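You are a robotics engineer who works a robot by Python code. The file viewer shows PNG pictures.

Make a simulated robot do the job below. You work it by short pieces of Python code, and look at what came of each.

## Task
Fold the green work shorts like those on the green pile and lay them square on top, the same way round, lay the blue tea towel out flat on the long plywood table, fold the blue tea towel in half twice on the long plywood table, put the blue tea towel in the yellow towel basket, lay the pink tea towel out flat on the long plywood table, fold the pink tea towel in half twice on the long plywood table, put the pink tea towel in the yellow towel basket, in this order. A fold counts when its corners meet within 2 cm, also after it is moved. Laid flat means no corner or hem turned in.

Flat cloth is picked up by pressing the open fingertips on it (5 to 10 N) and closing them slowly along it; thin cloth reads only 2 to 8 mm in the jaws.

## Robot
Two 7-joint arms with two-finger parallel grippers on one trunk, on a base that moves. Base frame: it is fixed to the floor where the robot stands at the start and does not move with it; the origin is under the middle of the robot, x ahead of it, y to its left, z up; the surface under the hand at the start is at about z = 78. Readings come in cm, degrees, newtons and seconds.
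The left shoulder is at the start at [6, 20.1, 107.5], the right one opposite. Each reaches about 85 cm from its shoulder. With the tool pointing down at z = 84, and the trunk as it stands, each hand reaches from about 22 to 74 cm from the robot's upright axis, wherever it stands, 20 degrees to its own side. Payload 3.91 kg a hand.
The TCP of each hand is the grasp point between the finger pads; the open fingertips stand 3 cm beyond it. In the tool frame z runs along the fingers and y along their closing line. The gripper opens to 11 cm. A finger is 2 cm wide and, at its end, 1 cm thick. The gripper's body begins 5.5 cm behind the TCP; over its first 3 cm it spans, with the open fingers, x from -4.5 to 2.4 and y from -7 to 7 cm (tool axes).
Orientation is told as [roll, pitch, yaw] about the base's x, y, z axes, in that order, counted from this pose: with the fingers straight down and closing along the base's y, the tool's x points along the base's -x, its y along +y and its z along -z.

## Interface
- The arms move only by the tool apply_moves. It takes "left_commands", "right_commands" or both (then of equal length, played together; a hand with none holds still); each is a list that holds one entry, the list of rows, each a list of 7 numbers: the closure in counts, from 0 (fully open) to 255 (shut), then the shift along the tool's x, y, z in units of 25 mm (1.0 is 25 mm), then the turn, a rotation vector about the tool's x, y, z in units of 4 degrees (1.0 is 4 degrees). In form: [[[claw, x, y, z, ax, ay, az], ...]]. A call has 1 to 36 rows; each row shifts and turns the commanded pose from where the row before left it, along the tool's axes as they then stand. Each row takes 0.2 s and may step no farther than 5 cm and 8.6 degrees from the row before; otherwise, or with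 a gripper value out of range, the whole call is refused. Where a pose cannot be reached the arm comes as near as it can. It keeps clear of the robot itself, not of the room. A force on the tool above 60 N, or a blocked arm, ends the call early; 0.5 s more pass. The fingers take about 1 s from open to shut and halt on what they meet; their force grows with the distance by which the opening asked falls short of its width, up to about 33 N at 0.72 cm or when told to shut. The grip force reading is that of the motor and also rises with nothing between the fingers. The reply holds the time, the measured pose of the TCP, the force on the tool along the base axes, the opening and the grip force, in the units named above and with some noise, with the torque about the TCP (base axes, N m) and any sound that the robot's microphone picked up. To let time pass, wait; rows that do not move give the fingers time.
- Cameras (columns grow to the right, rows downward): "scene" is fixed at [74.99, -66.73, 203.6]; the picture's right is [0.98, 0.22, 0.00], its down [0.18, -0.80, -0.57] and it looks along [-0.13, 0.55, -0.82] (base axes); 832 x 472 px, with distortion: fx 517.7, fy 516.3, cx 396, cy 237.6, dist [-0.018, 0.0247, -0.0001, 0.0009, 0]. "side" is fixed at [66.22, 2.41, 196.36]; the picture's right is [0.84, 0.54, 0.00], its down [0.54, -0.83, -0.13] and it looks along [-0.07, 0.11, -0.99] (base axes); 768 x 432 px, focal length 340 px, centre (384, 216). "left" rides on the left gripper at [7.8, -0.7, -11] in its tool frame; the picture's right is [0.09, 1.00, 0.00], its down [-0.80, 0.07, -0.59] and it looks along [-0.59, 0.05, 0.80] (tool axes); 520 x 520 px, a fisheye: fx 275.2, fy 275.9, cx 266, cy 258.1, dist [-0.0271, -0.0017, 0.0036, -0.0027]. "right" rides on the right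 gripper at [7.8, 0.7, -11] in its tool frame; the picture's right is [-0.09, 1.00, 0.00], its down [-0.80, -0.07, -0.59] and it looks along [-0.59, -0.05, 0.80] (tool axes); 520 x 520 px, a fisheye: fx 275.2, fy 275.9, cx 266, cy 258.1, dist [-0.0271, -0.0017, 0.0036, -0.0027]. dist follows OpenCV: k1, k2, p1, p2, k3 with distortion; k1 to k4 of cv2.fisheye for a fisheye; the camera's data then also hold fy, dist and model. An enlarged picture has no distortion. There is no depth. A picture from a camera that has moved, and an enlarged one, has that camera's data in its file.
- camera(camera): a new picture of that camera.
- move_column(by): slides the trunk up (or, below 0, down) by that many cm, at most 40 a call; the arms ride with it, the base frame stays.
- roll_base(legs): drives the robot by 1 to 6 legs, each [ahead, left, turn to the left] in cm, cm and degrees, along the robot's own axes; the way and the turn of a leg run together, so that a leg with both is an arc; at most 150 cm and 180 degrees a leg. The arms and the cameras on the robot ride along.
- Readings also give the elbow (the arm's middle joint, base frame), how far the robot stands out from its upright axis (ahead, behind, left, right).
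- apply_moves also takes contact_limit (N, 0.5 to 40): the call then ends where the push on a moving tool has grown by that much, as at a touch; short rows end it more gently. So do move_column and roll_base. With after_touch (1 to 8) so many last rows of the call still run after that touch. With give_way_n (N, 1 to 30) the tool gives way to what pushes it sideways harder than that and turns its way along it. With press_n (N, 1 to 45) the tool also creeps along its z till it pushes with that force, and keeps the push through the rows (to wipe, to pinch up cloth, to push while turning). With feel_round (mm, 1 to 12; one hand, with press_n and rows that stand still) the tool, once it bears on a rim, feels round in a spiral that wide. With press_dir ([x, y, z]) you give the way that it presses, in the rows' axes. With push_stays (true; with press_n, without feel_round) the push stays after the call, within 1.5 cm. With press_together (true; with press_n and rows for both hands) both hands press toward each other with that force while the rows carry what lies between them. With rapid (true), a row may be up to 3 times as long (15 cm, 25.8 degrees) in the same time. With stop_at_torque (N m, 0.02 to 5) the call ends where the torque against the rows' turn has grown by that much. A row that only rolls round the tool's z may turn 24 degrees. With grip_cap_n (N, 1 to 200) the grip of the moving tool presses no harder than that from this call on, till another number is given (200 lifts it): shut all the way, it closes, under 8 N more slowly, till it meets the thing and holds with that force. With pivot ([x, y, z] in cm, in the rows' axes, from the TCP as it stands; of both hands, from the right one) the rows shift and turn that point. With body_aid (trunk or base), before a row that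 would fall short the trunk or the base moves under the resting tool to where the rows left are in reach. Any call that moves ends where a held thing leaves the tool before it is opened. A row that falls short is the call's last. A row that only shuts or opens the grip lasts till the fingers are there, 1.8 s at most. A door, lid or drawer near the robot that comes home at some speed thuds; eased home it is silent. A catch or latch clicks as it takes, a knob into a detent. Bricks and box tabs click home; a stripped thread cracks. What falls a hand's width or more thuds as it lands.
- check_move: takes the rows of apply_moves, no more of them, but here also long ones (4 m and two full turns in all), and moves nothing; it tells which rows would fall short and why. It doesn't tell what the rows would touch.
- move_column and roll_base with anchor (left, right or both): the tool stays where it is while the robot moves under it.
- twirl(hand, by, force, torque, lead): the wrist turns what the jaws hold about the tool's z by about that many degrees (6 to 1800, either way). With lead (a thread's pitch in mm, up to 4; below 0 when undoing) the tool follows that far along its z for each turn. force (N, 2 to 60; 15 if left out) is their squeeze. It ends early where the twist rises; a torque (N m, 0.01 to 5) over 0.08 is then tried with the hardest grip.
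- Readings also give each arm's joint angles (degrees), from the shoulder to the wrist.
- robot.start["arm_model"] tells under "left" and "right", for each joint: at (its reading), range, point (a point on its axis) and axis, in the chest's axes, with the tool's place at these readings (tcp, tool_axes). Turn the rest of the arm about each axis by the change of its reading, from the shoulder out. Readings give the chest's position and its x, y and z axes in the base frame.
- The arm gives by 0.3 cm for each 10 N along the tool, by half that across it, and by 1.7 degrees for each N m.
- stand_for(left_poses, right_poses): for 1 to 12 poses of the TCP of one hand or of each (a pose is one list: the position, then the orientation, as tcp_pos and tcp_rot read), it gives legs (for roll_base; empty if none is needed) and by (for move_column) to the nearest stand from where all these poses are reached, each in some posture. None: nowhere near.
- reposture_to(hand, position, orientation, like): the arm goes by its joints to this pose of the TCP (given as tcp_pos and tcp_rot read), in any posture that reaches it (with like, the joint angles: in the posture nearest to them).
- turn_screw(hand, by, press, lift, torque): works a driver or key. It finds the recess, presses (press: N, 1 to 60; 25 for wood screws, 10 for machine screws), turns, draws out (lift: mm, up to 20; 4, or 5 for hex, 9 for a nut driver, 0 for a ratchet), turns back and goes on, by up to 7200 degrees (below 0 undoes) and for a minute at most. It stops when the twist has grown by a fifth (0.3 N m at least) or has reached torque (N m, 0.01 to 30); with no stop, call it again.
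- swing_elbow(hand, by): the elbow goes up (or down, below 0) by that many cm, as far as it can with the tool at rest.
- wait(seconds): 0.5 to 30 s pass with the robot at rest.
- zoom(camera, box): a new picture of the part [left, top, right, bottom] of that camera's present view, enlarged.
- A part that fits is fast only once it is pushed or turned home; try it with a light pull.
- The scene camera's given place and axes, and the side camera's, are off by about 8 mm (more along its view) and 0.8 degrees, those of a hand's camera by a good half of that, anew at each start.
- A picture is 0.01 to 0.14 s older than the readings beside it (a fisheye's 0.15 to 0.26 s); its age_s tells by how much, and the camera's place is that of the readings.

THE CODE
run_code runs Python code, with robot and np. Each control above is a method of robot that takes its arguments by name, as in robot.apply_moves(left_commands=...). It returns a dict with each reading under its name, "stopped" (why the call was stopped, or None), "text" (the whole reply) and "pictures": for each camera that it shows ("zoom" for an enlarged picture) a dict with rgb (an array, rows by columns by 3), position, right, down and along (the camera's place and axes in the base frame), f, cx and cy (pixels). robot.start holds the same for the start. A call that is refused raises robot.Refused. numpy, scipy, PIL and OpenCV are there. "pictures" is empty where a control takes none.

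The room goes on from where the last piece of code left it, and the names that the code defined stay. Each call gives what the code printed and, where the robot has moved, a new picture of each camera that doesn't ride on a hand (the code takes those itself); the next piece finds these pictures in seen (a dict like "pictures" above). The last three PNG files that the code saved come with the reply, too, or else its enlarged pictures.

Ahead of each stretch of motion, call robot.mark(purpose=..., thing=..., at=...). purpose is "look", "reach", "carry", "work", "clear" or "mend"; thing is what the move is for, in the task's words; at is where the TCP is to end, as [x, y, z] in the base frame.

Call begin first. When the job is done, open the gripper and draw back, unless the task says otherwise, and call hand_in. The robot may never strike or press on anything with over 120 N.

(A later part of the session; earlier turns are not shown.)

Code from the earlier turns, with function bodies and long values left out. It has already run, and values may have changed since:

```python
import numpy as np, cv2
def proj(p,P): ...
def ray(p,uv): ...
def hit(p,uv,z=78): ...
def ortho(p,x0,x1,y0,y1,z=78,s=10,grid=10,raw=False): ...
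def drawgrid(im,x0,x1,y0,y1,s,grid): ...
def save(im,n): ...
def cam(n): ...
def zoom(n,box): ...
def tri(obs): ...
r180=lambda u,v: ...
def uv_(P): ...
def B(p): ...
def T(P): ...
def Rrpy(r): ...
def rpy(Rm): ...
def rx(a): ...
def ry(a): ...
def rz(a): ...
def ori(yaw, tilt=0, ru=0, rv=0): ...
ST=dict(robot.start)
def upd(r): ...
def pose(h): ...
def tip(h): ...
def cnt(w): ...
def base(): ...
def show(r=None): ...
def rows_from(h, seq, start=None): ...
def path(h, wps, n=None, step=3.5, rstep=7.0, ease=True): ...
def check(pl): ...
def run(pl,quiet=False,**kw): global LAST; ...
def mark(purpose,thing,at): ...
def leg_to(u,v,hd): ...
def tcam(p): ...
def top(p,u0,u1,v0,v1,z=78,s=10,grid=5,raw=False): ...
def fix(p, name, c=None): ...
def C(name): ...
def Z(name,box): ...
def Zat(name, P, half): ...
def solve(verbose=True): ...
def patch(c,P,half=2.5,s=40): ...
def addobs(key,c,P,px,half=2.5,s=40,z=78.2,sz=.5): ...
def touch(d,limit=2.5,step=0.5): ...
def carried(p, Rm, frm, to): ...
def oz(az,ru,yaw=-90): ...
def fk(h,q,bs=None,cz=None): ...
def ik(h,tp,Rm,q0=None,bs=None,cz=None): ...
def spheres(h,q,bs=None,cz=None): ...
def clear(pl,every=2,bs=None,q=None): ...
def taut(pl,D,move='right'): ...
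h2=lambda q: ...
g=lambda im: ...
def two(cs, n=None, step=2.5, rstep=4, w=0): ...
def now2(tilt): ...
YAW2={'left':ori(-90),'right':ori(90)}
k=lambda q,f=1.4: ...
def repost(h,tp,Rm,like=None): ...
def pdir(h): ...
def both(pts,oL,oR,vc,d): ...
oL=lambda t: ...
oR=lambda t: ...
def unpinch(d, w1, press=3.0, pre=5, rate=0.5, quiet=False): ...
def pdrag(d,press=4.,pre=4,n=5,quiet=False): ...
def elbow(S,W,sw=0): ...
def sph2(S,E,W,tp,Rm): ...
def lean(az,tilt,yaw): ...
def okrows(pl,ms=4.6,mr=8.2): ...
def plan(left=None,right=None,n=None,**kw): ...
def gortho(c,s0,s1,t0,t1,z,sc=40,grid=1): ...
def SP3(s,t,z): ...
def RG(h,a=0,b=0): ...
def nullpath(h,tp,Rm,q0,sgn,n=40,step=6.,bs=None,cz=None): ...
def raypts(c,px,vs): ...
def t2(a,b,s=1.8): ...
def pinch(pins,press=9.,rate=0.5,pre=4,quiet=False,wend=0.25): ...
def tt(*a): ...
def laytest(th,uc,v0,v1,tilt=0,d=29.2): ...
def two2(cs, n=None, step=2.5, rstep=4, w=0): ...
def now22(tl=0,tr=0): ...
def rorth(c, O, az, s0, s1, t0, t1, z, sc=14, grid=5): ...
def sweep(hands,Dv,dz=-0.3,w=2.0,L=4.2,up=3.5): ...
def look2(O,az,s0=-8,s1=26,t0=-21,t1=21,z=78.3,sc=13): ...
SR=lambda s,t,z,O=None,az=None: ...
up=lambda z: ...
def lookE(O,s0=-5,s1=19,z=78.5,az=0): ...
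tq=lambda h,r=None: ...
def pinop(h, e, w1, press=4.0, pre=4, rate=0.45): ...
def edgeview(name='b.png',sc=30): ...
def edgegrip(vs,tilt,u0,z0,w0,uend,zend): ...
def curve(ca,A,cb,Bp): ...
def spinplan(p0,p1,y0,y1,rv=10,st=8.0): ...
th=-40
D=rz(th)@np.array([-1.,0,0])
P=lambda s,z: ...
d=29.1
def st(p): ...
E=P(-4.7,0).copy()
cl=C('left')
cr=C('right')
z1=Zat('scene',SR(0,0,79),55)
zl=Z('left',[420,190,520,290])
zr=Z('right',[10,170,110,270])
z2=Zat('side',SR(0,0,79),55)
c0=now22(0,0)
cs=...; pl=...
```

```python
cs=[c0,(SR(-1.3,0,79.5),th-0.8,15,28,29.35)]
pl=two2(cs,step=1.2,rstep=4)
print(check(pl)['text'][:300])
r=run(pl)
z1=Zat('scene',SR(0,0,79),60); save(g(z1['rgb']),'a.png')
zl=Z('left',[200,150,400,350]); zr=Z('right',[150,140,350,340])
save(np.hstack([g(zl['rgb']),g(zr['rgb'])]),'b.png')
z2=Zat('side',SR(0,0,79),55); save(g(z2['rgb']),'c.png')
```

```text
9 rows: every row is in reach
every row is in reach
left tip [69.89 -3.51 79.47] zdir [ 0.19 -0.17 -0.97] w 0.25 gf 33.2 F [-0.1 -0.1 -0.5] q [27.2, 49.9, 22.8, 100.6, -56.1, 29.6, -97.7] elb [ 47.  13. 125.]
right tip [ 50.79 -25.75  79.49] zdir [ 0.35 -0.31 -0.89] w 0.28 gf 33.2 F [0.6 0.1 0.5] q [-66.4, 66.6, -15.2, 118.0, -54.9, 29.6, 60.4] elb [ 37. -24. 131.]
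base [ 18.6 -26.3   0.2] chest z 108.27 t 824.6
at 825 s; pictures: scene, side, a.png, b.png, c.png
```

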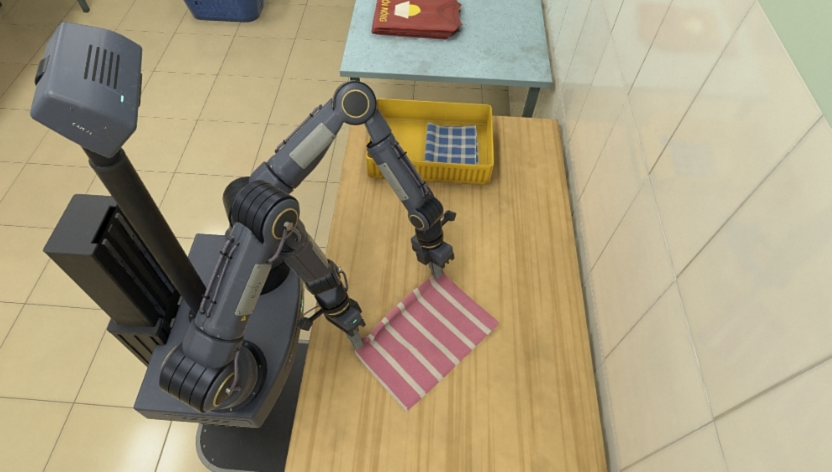

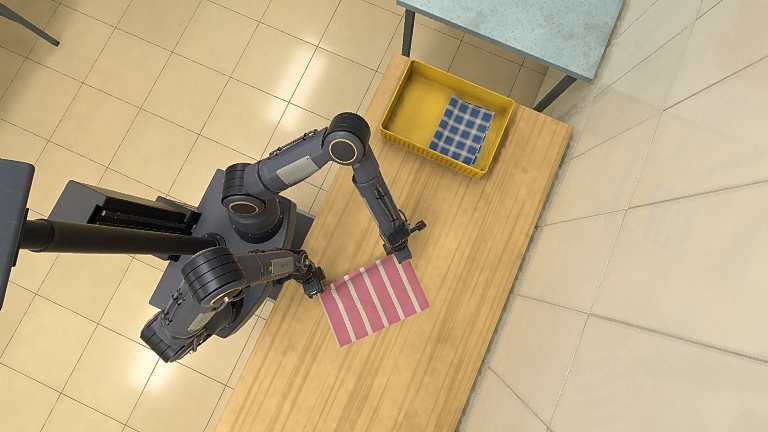

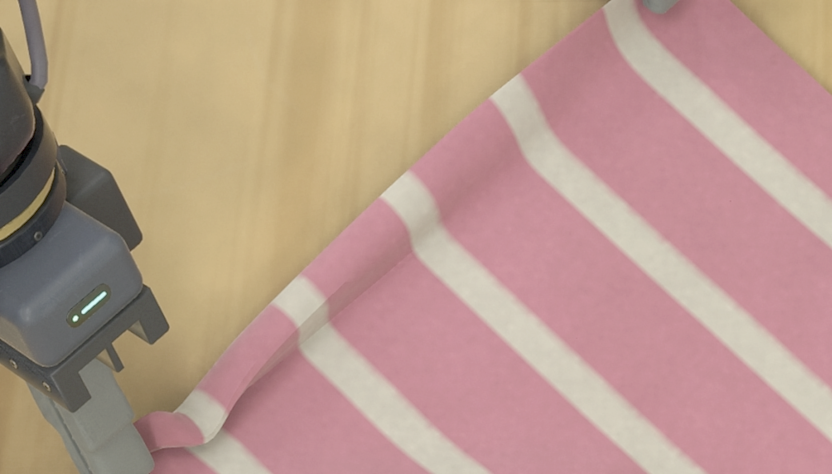

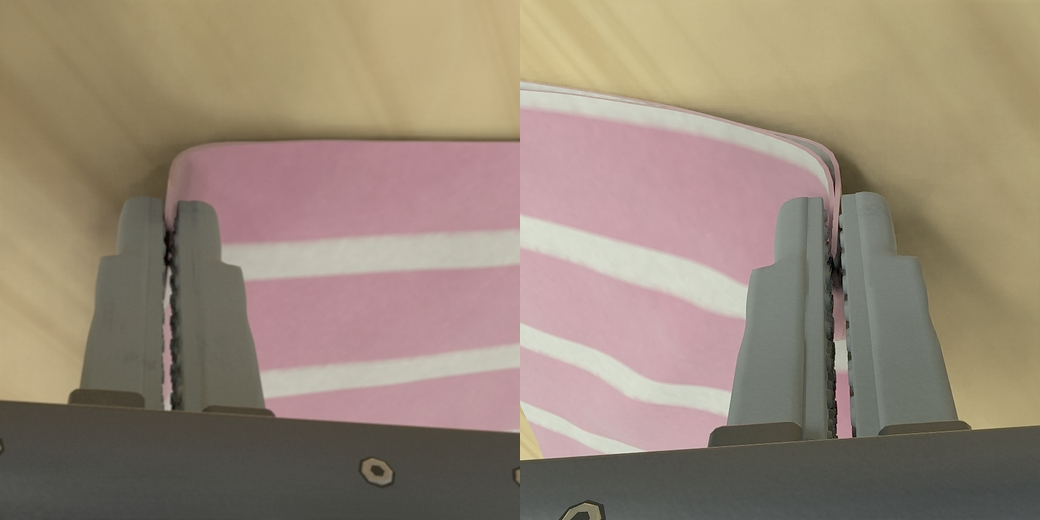

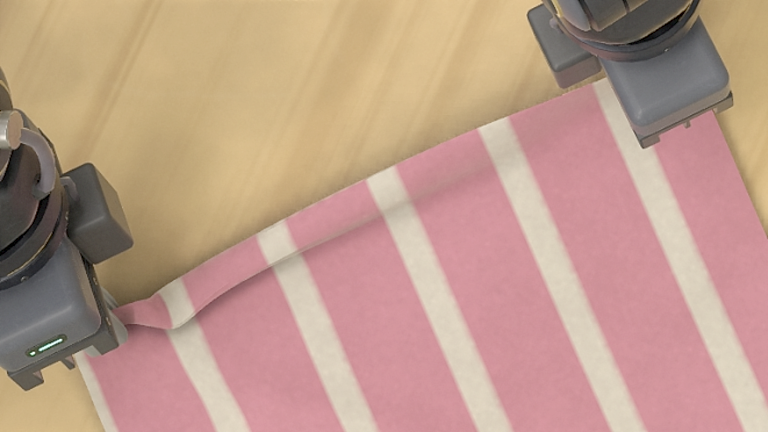

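```python
seq=[(0,-.0,1),(0.1,0,.97),(0.3,-.02,.9),(0.7,-.08,.78),(1.4,-.15,.62),(2.3,-.25,.45),(3.2,-.3,.3),(3.9,0,.18),(4.2,1.1,.1),(4.2,2.6,.04),(4.2,3.8,0)]
pl={}
for h,t0 in(('left',15),('right',28)):
    p=tip(h); pl[h]=[(p+D*a+up(b),rz(th-.8)@ry(-t0*f)@YAW2[h],2.0) for a,b,f in seq]
print(check(pl)['text'][:400]); _=clear(pl,every=2)
mark('clear','pink tea towel',pl['left'][-1][0])
r=run(pl)
z1=Zat('scene',SR(9,0,78.3),120); z2=Zat('side',SR(9,0,78.3),110)
save(np.hstack([rorth(z2,E,th,-6,24,-20,20,78.3,sc=16,grid=2),rorth(z1,E,th,-6,24,-20,20,78.3,sc=16,grid=2)]),'a.png')
cl=C('left');cr=C('right')
save(np.hstack([g(cl['rgb']),g(cr['rgb'])]),'b.png')
z1=Zat('scene',SR(0,0,79),60); save(g(z1['rgb']),'c.png')
```

```text
11 rows: every row is in reach
every row is in reach
row, arm-arm gap, ik err [(0, 10.9, 0.0), (2, 11.7, 0.0), (4, 14.0, 0.0), (6, 16.0, 0.0), (8, 17.0, 0.0), (10, 17.3, 0.0)]
{'left': array([  23.,   46.,   23.,   98.,  -51.,   49., -100.]), 'right': array([-37.,  51.,   7., 119., -43.,  31.,  34.])}
left tip [66.67 -0.84 83.28] zdir [ 0.01 -0.   -1.  ] w 1.95 gf 0.0 F [ 0.3 -0.2 -0.4] q [23.4, 45.0, 23.2, 99.4, -51.9, 48.3, -98.8] elb [ 46.  11. 128.]
right tip [ 47.68 -23.11  83.26] zdir [ 0.01  0.   -1.  ] w 1.98 gf 0.1 F [ 0.2 -0.2 -0.5] q [-37.0, 50.3, 6.2, 120.9, -43.5, 29.5, 34.4] elb [ 45. -39. 134.]
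base [ 18.6 -26.3   0.2] chest z 108.24 t 827.9
at 828 s; pictures: scene, side, a.png, b.png, c.png
```

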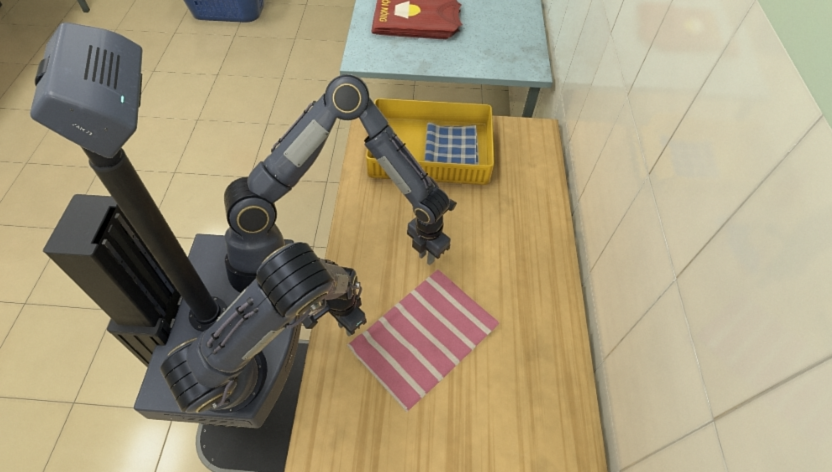

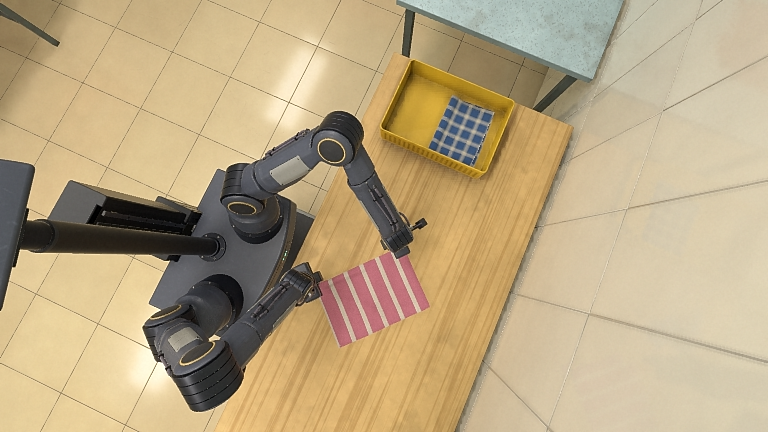

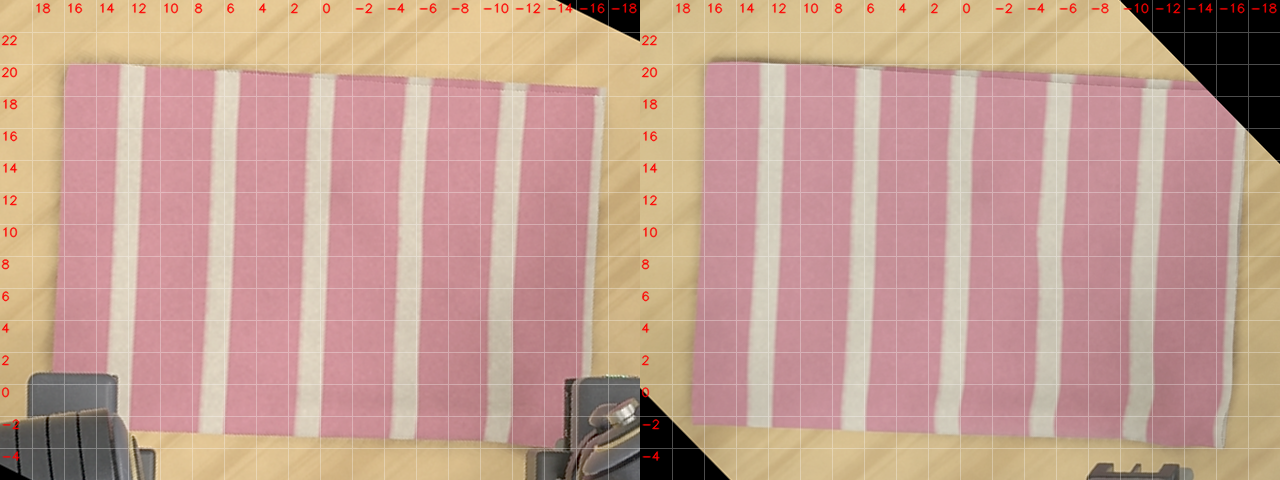

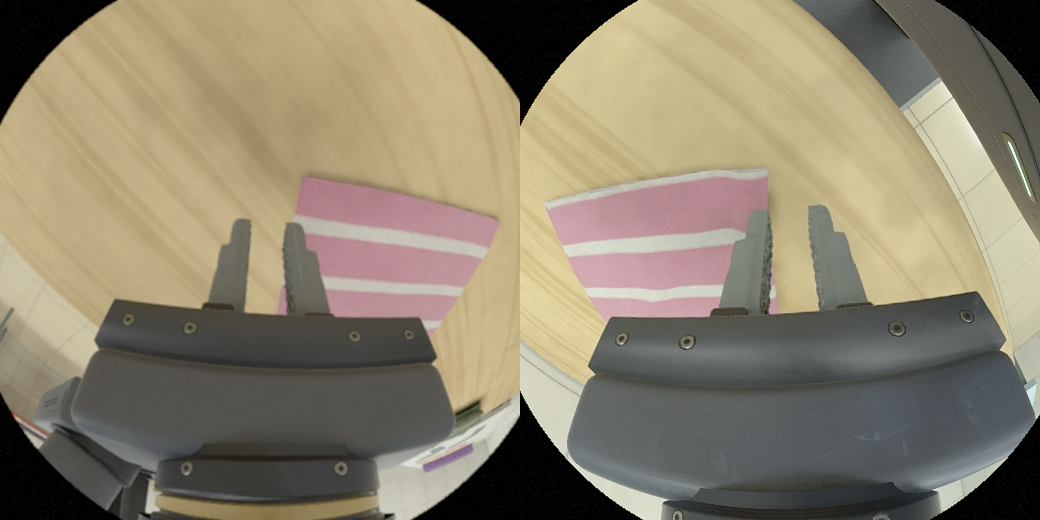

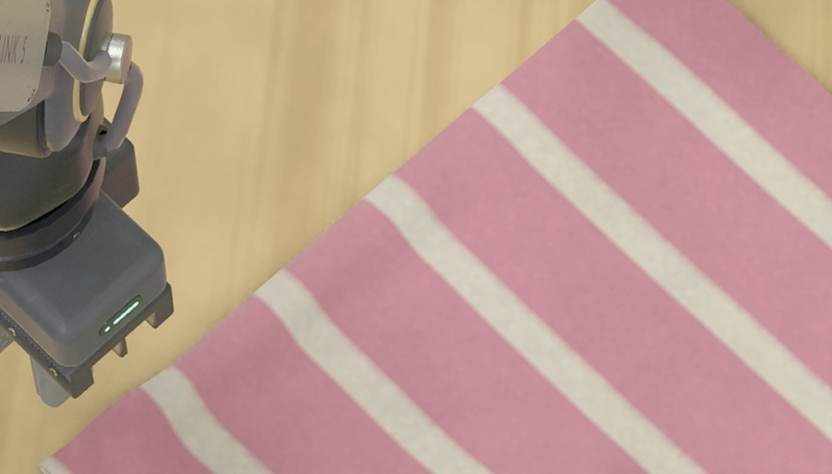

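```python
pL=SR(-0.6,0.3,81); pR=SR(17.1,-0.55,81); cen=(pL+pR)/2; dd=pL-pR; ya=float(np.degrees(np.arctan2(-dd[0],dd[1]))); sp=float(np.hypot(*dd[:2])); print(pL,pR,ya,sp)
c0=now22(0,0); print(c0)
mid=(c0[0]+cen)/2; mid[2]=84.5
cs=[c0,(mid,(c0[1]+ya)/2,0,0,(c0[3]+sp)/2),(cen,ya,0,0,sp)]
pl=two2(cs,step=2.5,rstep=5.5,w=6.4)
print(len(pl['left']),check(pl)['text'][:400]); _=clear(pl,every=3)
```

```text
[ 61.13280073 -14.86341234  81.        ] [ 74.14541791 -26.8918908   81.        ] 47.250619977875935 17.720397851064188
(array([ 57.17369542, -11.97537038,  83.2700594 ]), -40.47156124640857, 0, 0, 29.26424656673065)
19 rows: every row is in reach
19 every row is in reach
row, arm-arm gap, ik err [(0, 16.2, 0.0), (3, 7.0, 0.0), (6, -0.7, 0.0), (9, -3.1, 0.0), (12, -2.1, 0.0), (15, 1.7, 0.0), (18, 5.7, 0.0)]
{'left': array([-10.,  49.,   1., 109., -40.,  33.,   3.]), 'right': array([ -4.,  71.,  27.,  69., -53.,  62., -87.])}
at 828 s; pictures: scene, side
```

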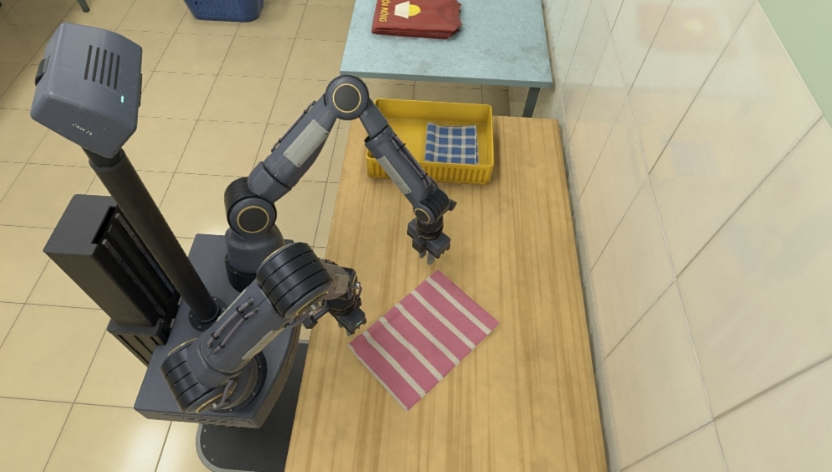

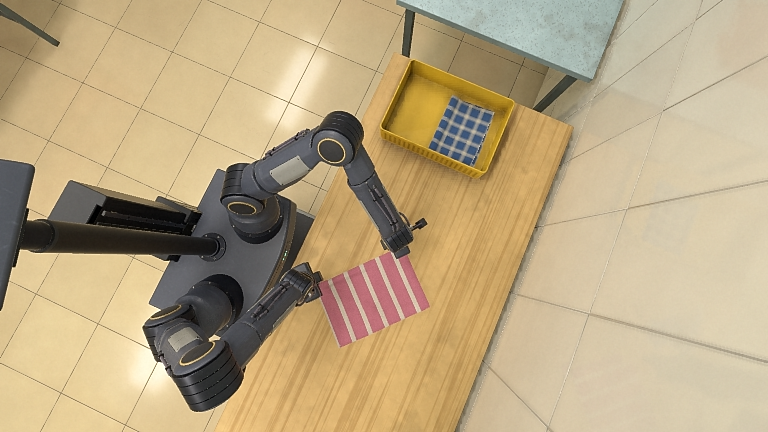

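```python
cs=[c0,(np.array([63.5,-18.5,84.5]),-5,0,0,31),(np.array([66.8,-20.5,83.5]),32,0,0,25),(cen,ya,0,0,sp)]
pl=two2(cs,step=2.8,rstep=5.5,w=6.4)
print(len(pl['left']),check(pl)['text'][:400]); _=clear(pl,every=2)
```

```text
19 rows: every row is in reach
19 every row is in reach
row, arm-arm gap, ik err [(0, 17.4, 0.0), (2, 18.3, 0.0), (4, 18.8, 0.0), (6, 19.0, 0.0), (8, 18.9, 0.0), (10, 17.6, 0.0), (12, 15.3, 0.0), (14, 12.5, 0.0), (16, 8.2, 0.0), (18, 5.7, 0.0)]
{'left': array([-10.,  49.,   1., 109., -40.,  33.,   3.]), 'right': array([ -5.,  71.,  26.,  69., -52.,  61., -88.])}
at 828 s; pictures: scene, side
```

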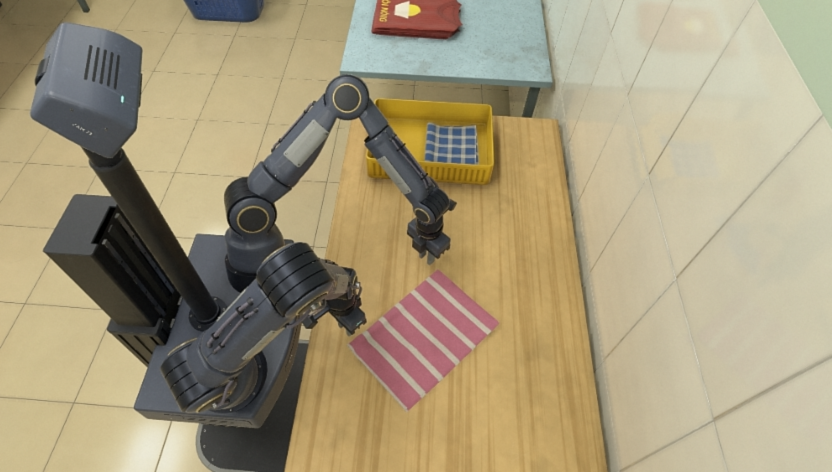

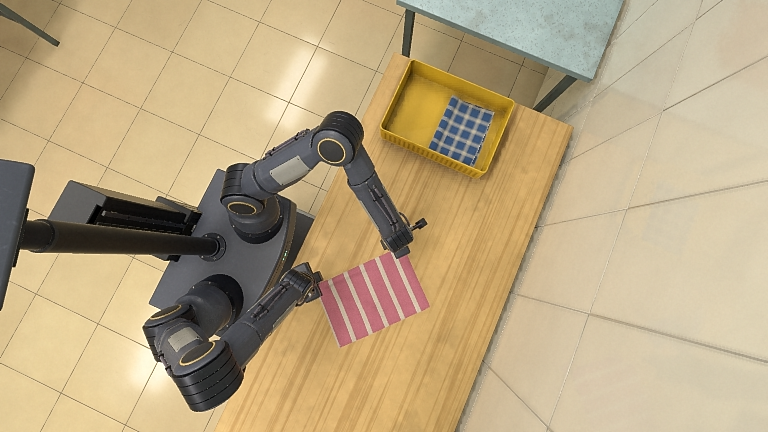

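```python
cs=[c0,(mid,(c0[1]+ya)/2,0,0,25.),(cen,ya,0,0,sp)]
pl=two2(cs,step=2.5,rstep=5.5,w=6.4)
ok=check(pl)['text']; _=clear(pl,every=2)
q={h:np.array(ST[h+'_joint angles']) for h in('left','right')}
mark('reach','pink tea towel',[pL[0],pL[1],81.2])
if 'every row' in ok:
    r=run(pl)
cl=C('left');cr=C('right')
save(np.hstack([g(cl['rgb']),g(cr['rgb'])]),'b.png')
O2=np.array([cen[0],cen[1],0.])
save(np.hstack([rorth(cl,O2,ya,-20,20,2,14,78.3,sc=22,grid=2),rorth(cr,O2,ya,-20,20,-14,-2,78.3,sc=22,grid=2)]),'a.png')
```

```text
18 rows: every row is in reach
row, arm-arm gap, ik err [(0, 17.2, 0.0), (2, 16.6, 0.0), (4, 15.5, 0.0), (6, 14.3, 0.0), (8, 13.0, 0.0), (10, 11.5, 0.0), (12, 9.6, 0.0), (14, 7.6, 0.0), (16, 6.0, 0.0), (17, 5.7, 0.0)]
{'left': array([-10.,  49.,   1., 109., -40.,  33.,   4.]), 'right': array([ -4.,  71.,  27.,  69., -53.,  61., -88.])}
left tip [ 61.05 -14.78  80.93] zdir [-0.01  0.   -1.  ] w 6.39 gf 0.0 F [-0.2 -0.4 -0.1] q [-9.7, 48.8, 2.5, 109.1, -41.6, 33.9, 5.7] elb [ 50.  -2. 131.]
right tip [ 74.05 -27.06  80.91] zdir [ 0. -0. -1.] w 6.42 gf 0.1 F [ 0.3 -0.4 -0.6] q [-3.7, 69.8, 26.4, 71.6, -53.1, 60.6, -86.8] elb [ 56. -48. 120.]
base [ 18.6 -26.3   0.2] chest z 108.19 t 832.6
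at 833 s; pictures: scene, side, b.png, a.png
```

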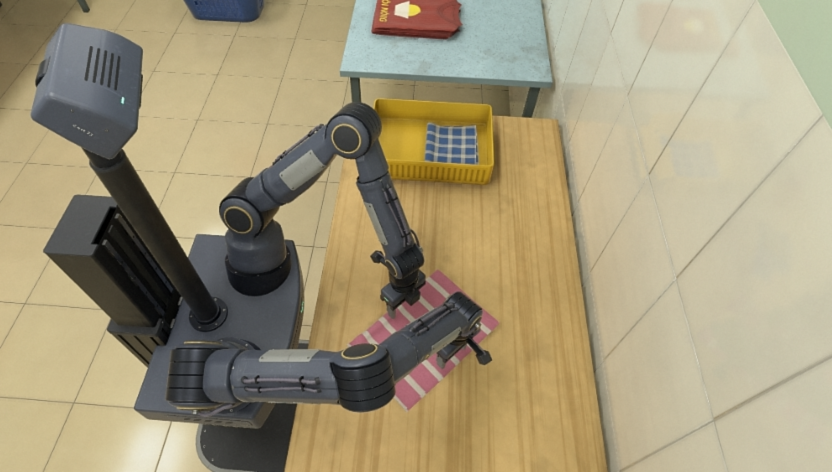

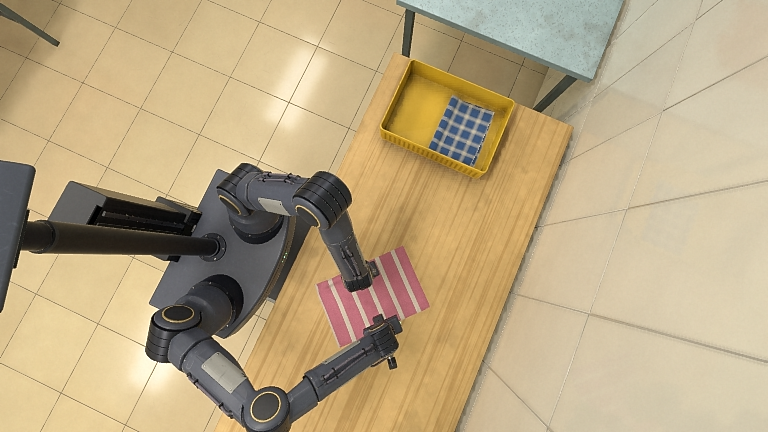

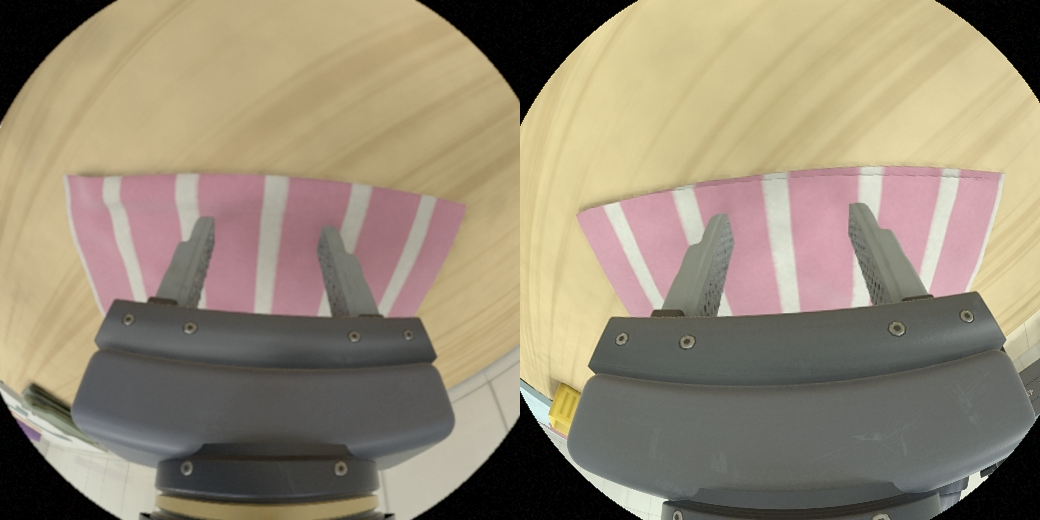

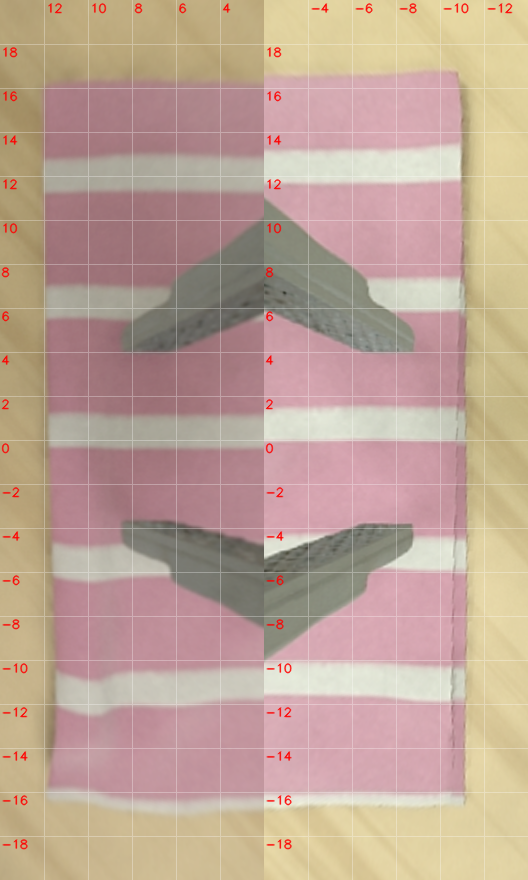

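```python
S2=lambda s,t,z: SR(s,t,z,O2,ya)
tl=S2(-0.42,9.55,78.8); tr_=S2(-0.3,-8.8,78.8)
Rm={h:rz(ya)@YAW2[h] for h in('left','right')}
mark('reach','pink tea towel',[tl[0],tl[1],81.3])
pl=plan(left=[(tl,Rm['left'],7.2)],right=[(tr_,Rm['right'],7.2)],step=0.8)
r=run(pl)
cl=C('left');cr=C('right')
save(np.hstack([rorth(cl,O2,ya,-8,8,4,14,78.3,sc=45,grid=1),rorth(cr,O2,ya,-8,8,-14,-4,78.3,sc=45,grid=1)]),'a.png')
for h in('left','right'): print(h,np.round(rz(-ya)@(tip(h)-O2),2),np.round(pose(h)[1][:,1],3))
```

```text
left tip [ 60.44 -14.75  78.83] zdir [ 0. -0. -1.] w 7.28 gf 0.0 F [ 0.2 -0.6 -0.2] q [-10.4, 51.3, 0.0, 110.4, -43.8, 28.9, 8.1] elb [ 50.  -3. 130.]
right tip [ 73.9  -27.04  78.82] zdir [-0. -0. -1.] w 7.22 gf 0.2 F [ 0.1 -0.4 -0.2] q [-3.5, 72.0, 25.4, 71.2, -53.9, 58.8, -86.5] elb [ 57. -48. 119.]
base [ 18.6 -26.3   0.2] chest z 108.19 t 834.2
left [-0.39  9.45 78.83] [ 0.679  0.734 -0.002]
right [-0.27 -8.78 78.82] [-0.681 -0.733  0.003]
at 834 s; pictures: scene, side, a.png
```

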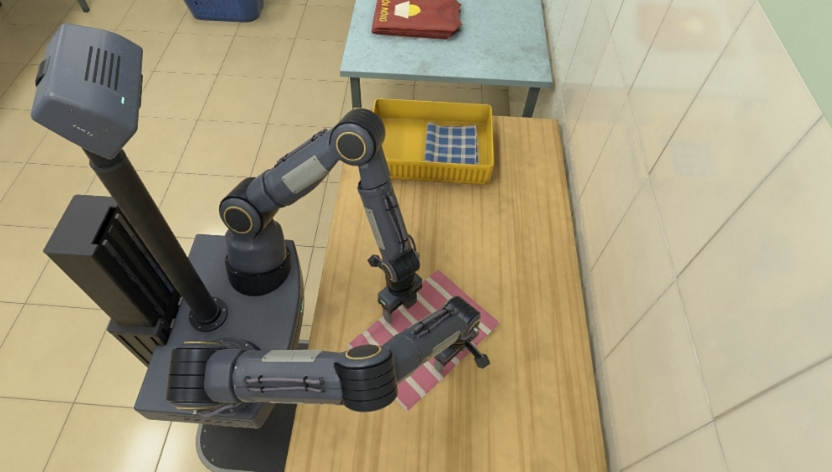

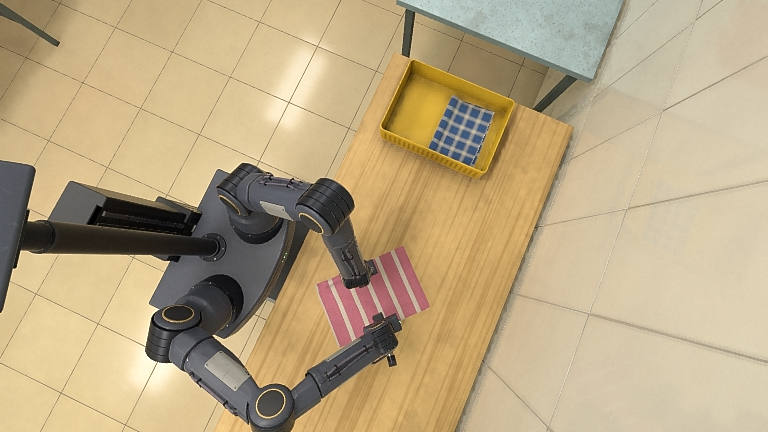

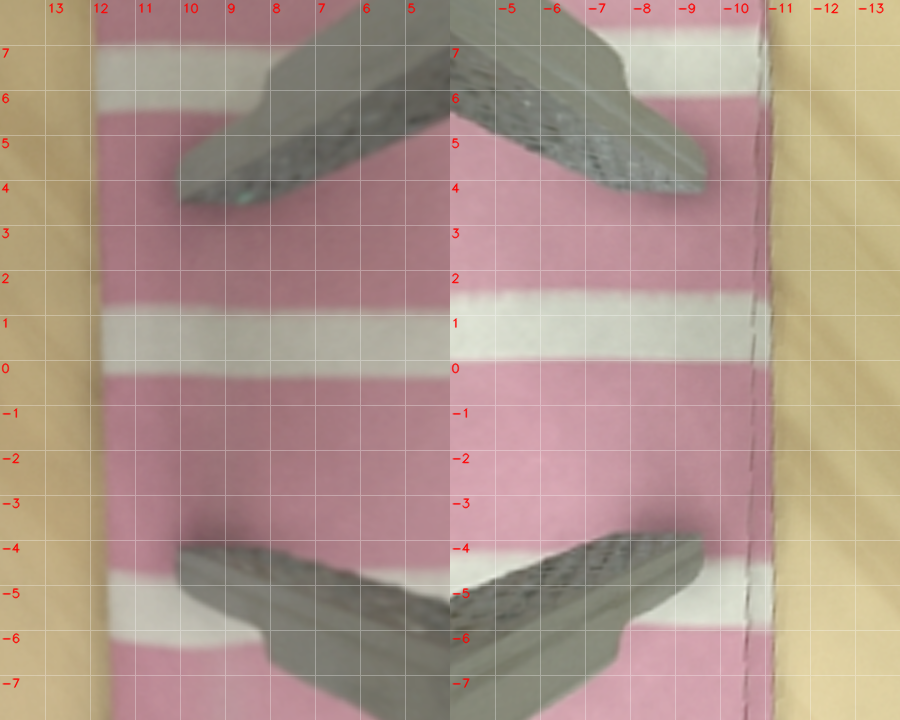

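```python
r=touch({'left':S2(-0.39,9.5,78.0),'right':S2(-0.25,-8.8,78.0)},limit=2.5,step=0.3)
mark('work','pink tea towel',tip('left')+up(3))
r=pinch({'left':None,'right':None},press=10.,rate=0.45,pre=6)
cl=C('left');cr=C('right')
save(np.hstack([g(cl['rgb']),g(cr['rgb'])]),'b.png')
save(np.hstack([rorth(cl,O2,ya,-17,17,4,16,78.3,sc=26,grid=1),rorth(cr,O2,ya,-17,17,-16,-4,78.3,sc=26,grid=1)]),'a.png')
for h in('left','right'): print(h,np.round(rz(-ya)@(tip(h)-O2),2))
zl=Z('left',[190,120,350,280]); zr=Z('right',[190,110,350,270])
save(np.hstack([g(zl['rgb']),g(zr['rgb'])]),'c.png')
```

```text
STOPPED: stopped in row 3 (left hand): the force on the tool changed by as much as was asked; the commanded pose now lies on the row's line, as far along as the tool got
left tip [ 60.38 -14.72  78.26] zdir [ 0. -0. -1.] w 7.19 gf 0.1 F [-0.  -0.2  1.5] q [-10.6, 52.3, -0.5, 110.2, -44.2, 28.2, 8.4] elb [ 51.  -3. 129.]
right tip [ 74.   -27.    78.36] zdir [-0. -0. -1.] w 7.22 gf 0.0 F [-0.1 -0.5  0.6] q [-3.6, 72.6, 25.1, 70.7, -54.0, 58.5, -86.6] elb [ 57. -47. 118.]
base [ 18.6 -26.3   0.2] chest z 108.19 t 835.5
left tip [ 60.43 -14.79  78.22] zdir [ 0.01 -0.01 -1.  ] w 0.5 gf 5.7 F [-0.5 -1.4  9.7] q [-10.8, 52.3, -0.9, 110.3, -44.3, 27.4, 8.9] elb [ 51.  -3. 129.]
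right tip [ 74.01 -26.9   78.27] zdir [-0.  0. -1.] w 0.43 gf 32.9 F [0.5 0.4 9.5] q [-3.5, 72.8, 25.0, 70.5, -53.7, 58.0, -87.1] elb [ 57. -47. 118.]
base [ 18.6 -26.3   0.2] chest z 108.2 t 848.4
left [-0.42  9.43 78.22]
right [-0.1  -8.76 78.27]
at 848 s; pictures: scene, side, b.png, a.png, c.png
```

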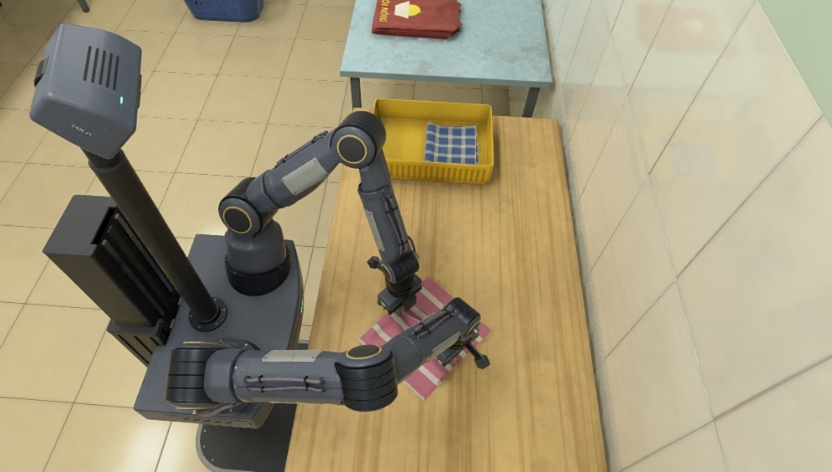

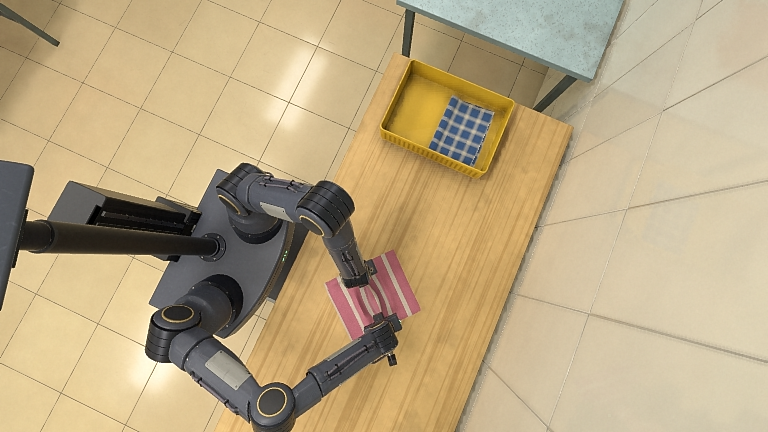

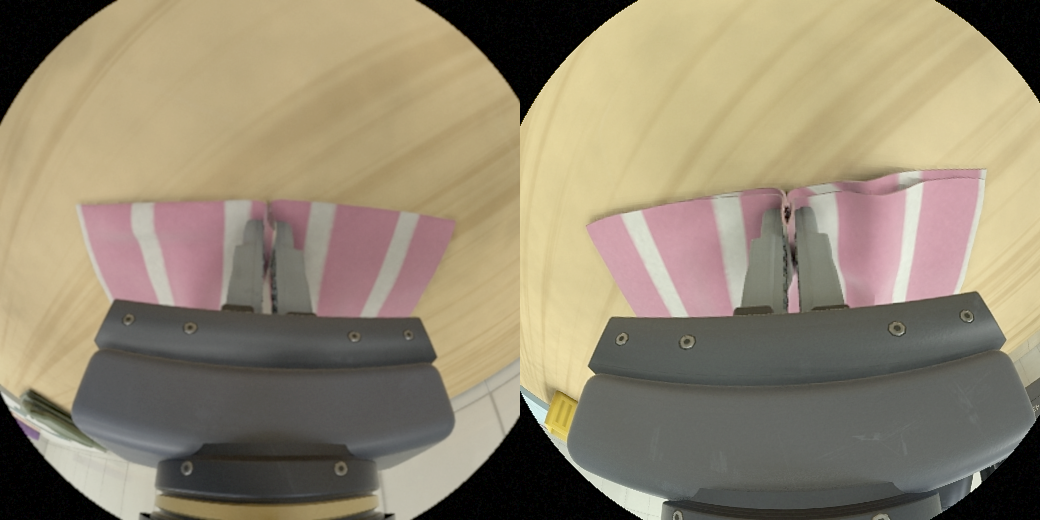

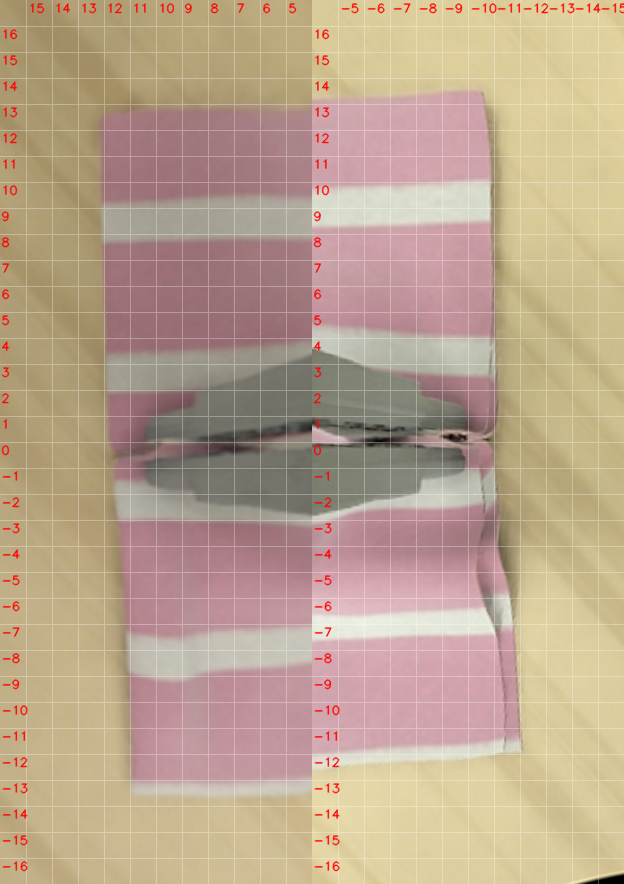

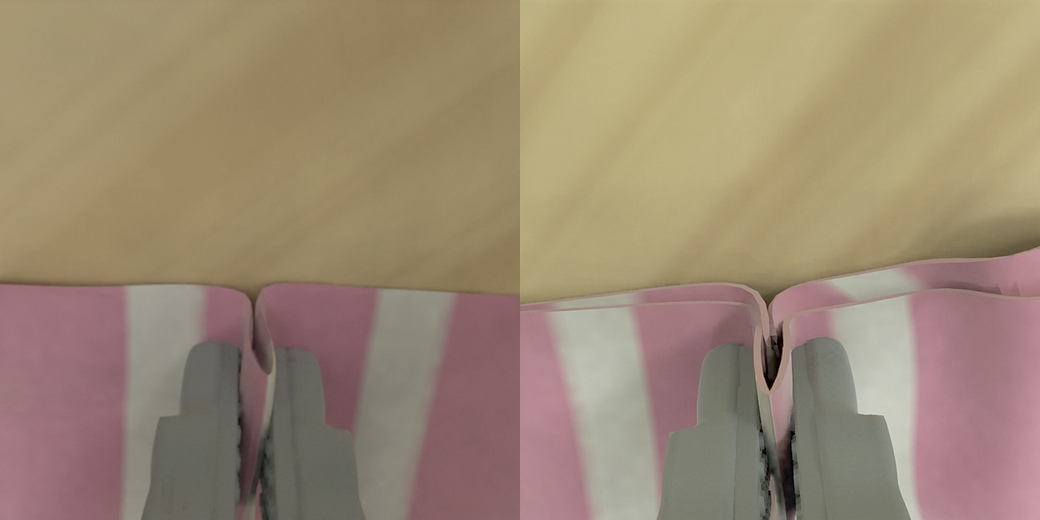

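```python
c0=now22(0,0); print(c0)
d2=c0[4]+0.05
cs=[c0,(c0[0]+up(8.5),c0[1],0,0,d2),(c0[0]+np.array([2.5,-0.8,15.5]),c0[1]-5,2,2,d2)]
pl=two2(cs,step=1.5,rstep=3)
print(len(pl['left']),check(pl)['text'][:400]); _=clear(pl,every=3)
mark('work','pink tea towel',pl['left'][-1][0]+up(3))
r=run(pl)
zl=Z('left',[180,100,350,270]); zr=Z('right',[180,90,350,260])
save(np.hstack([g(zl['rgb']),g(zr['rgb'])]),'b.png')
cc=now22()[0]-up(7)
z1=Zat('scene',cc,80); z2=Zat('side',cc,70)
h=min(z1['rgb'].shape[0],z2['rgb'].shape[0])
save(np.hstack([g(z1['rgb'])[:h],g(z2['rgb'])[:h]]),'a.png')
```

```text
(array([ 67.21850244, -20.84320625,  78.24513022]), 48.26366170182427, 0, 0, 18.193459504455465)
14 rows: every row is in reach
14 every row is in reach
row, arm-arm gap, ik err [(0, 6.2, 0.0), (3, 6.2, 0.0), (6, 6.2, 0.0), (9, 6.2, 0.0), (12, 6.2, 0.0), (13, 6.2, 0.0)]
{'left': array([-10.,  35.,  10., 103., -33.,  54.,  -6.]), 'right': array([ -5.,  60.,  31.,  66., -46.,  73., -90.])}
left tip [ 63.55 -15.08  93.35] zdir [ 0.02  0.03 -1.  ] w 0.5 gf 6.1 F [ 0.5 -0.8 -0.6] q [-11.0, 35.0, 9.5, 103.0, -33.2, 53.6, -5.8] elb [ 43.   0. 136.]
right tip [ 75.95 -28.37  93.22] zdir [ 0.02  0.02 -1.  ] w 0.43 gf 32.8 F [-0.4  0.2 -0.7] q [-5.4, 58.8, 29.3, 67.4, -45.5, 72.2, -90.1] elb [ 53. -49. 126.]
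base [ 18.6 -26.3   0.2] chest z 108.19 t 851.5
at 853 s; pictures: scene, side, b.png, a.png
```

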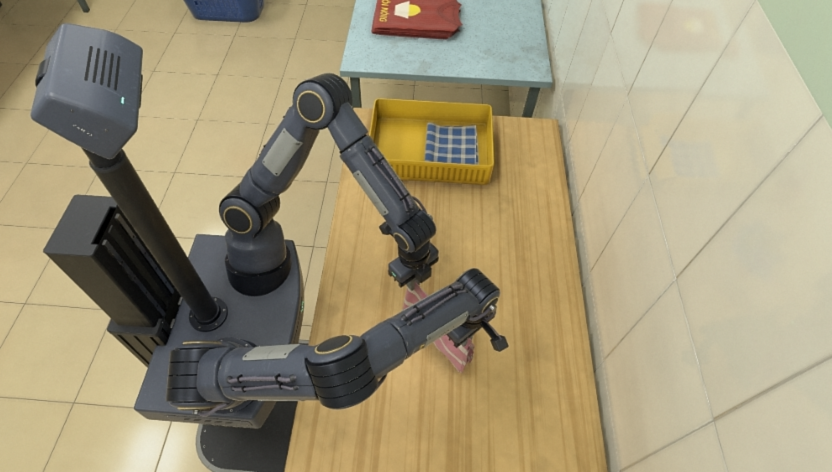

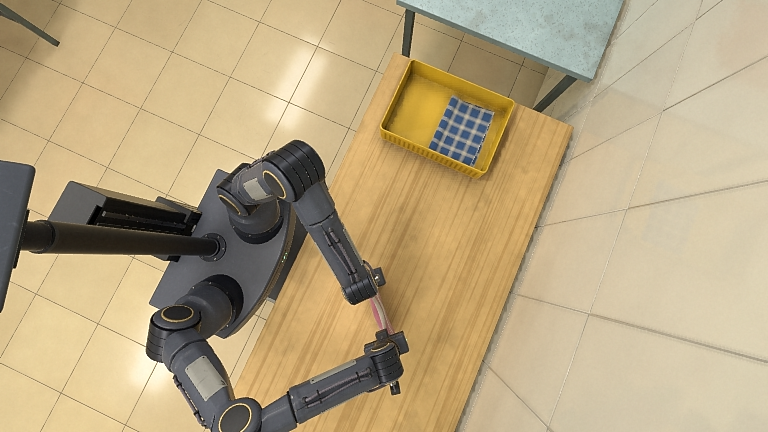

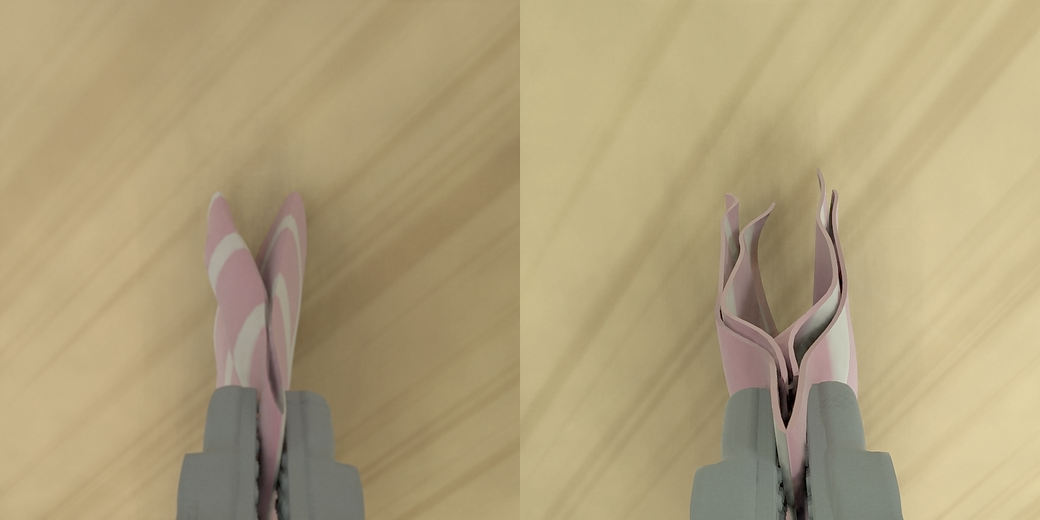

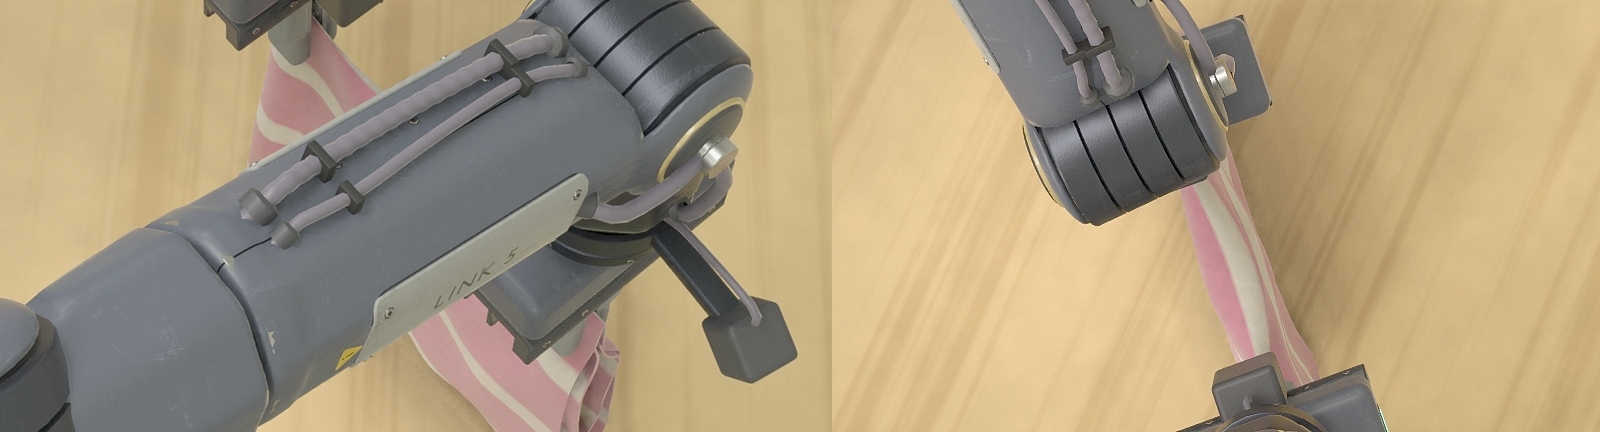

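```python
c0=now22(2,2); print(c0); d2=18.25
vb=-26.3; ub=base()[0]
A=lambda a,z: np.array([ub+a,vb,z])
cs1=[c0,(np.array([80,-24.5,95.]),22,12,12,d2),(A(74.5,94.5),0,24,24,d2)]
pl1=two2(cs1,step=2.2,rstep=3.5)
cs2=[cs1[-1],(A(73.3,92.0),0,24,24,d2),(A(70,90.0),0,25,25,d2),(A(63.5,84.3),0,32,32,d2),(A(57.5,79.8),0,43,43,d2)]
pl2=two2(cs2,step=1.4,rstep=3)
pl={h:pl1[h]+pl2[h] for h in pl1}
print(len(pl1['left']),len(pl2['left']))
pp={h:pl[h][::2]+[pl[h][-1]] for h in pl}
print(check(pp)['text'][:700]); _=clear(pl,every=3)
```

```text
(array([ 69.75136793, -21.72349461,  93.28621076]), 43.03444659539894, 2, 2, 18.179634782248932)
17 19
19 rows: every row is in reach
every row is in reach
row, arm-arm gap, ik err [(0, 6.2, 0.0), (3, 6.2, 0.0), (6, 6.2, 0.0), (9, 6.3, 0.0), (12, 6.3, 0.0), (15, 6.3, 0.0), (18, 6.2, 0.0), (21, 6.2, 0.0), (24, 6.3, 0.0), (27, 6.3, 0.0), (30, 6.2, 0.0), (33, 6.2, 0.0), (35, 6.2, 0.0)]
{'left': array([  -1.,   62.,   11.,  106., -139.,   42.,   40.]), 'right': array([   1.,   63.,   14.,  107., -139.,   44.,   38.])}
at 853 s; pictures: scene, side
```

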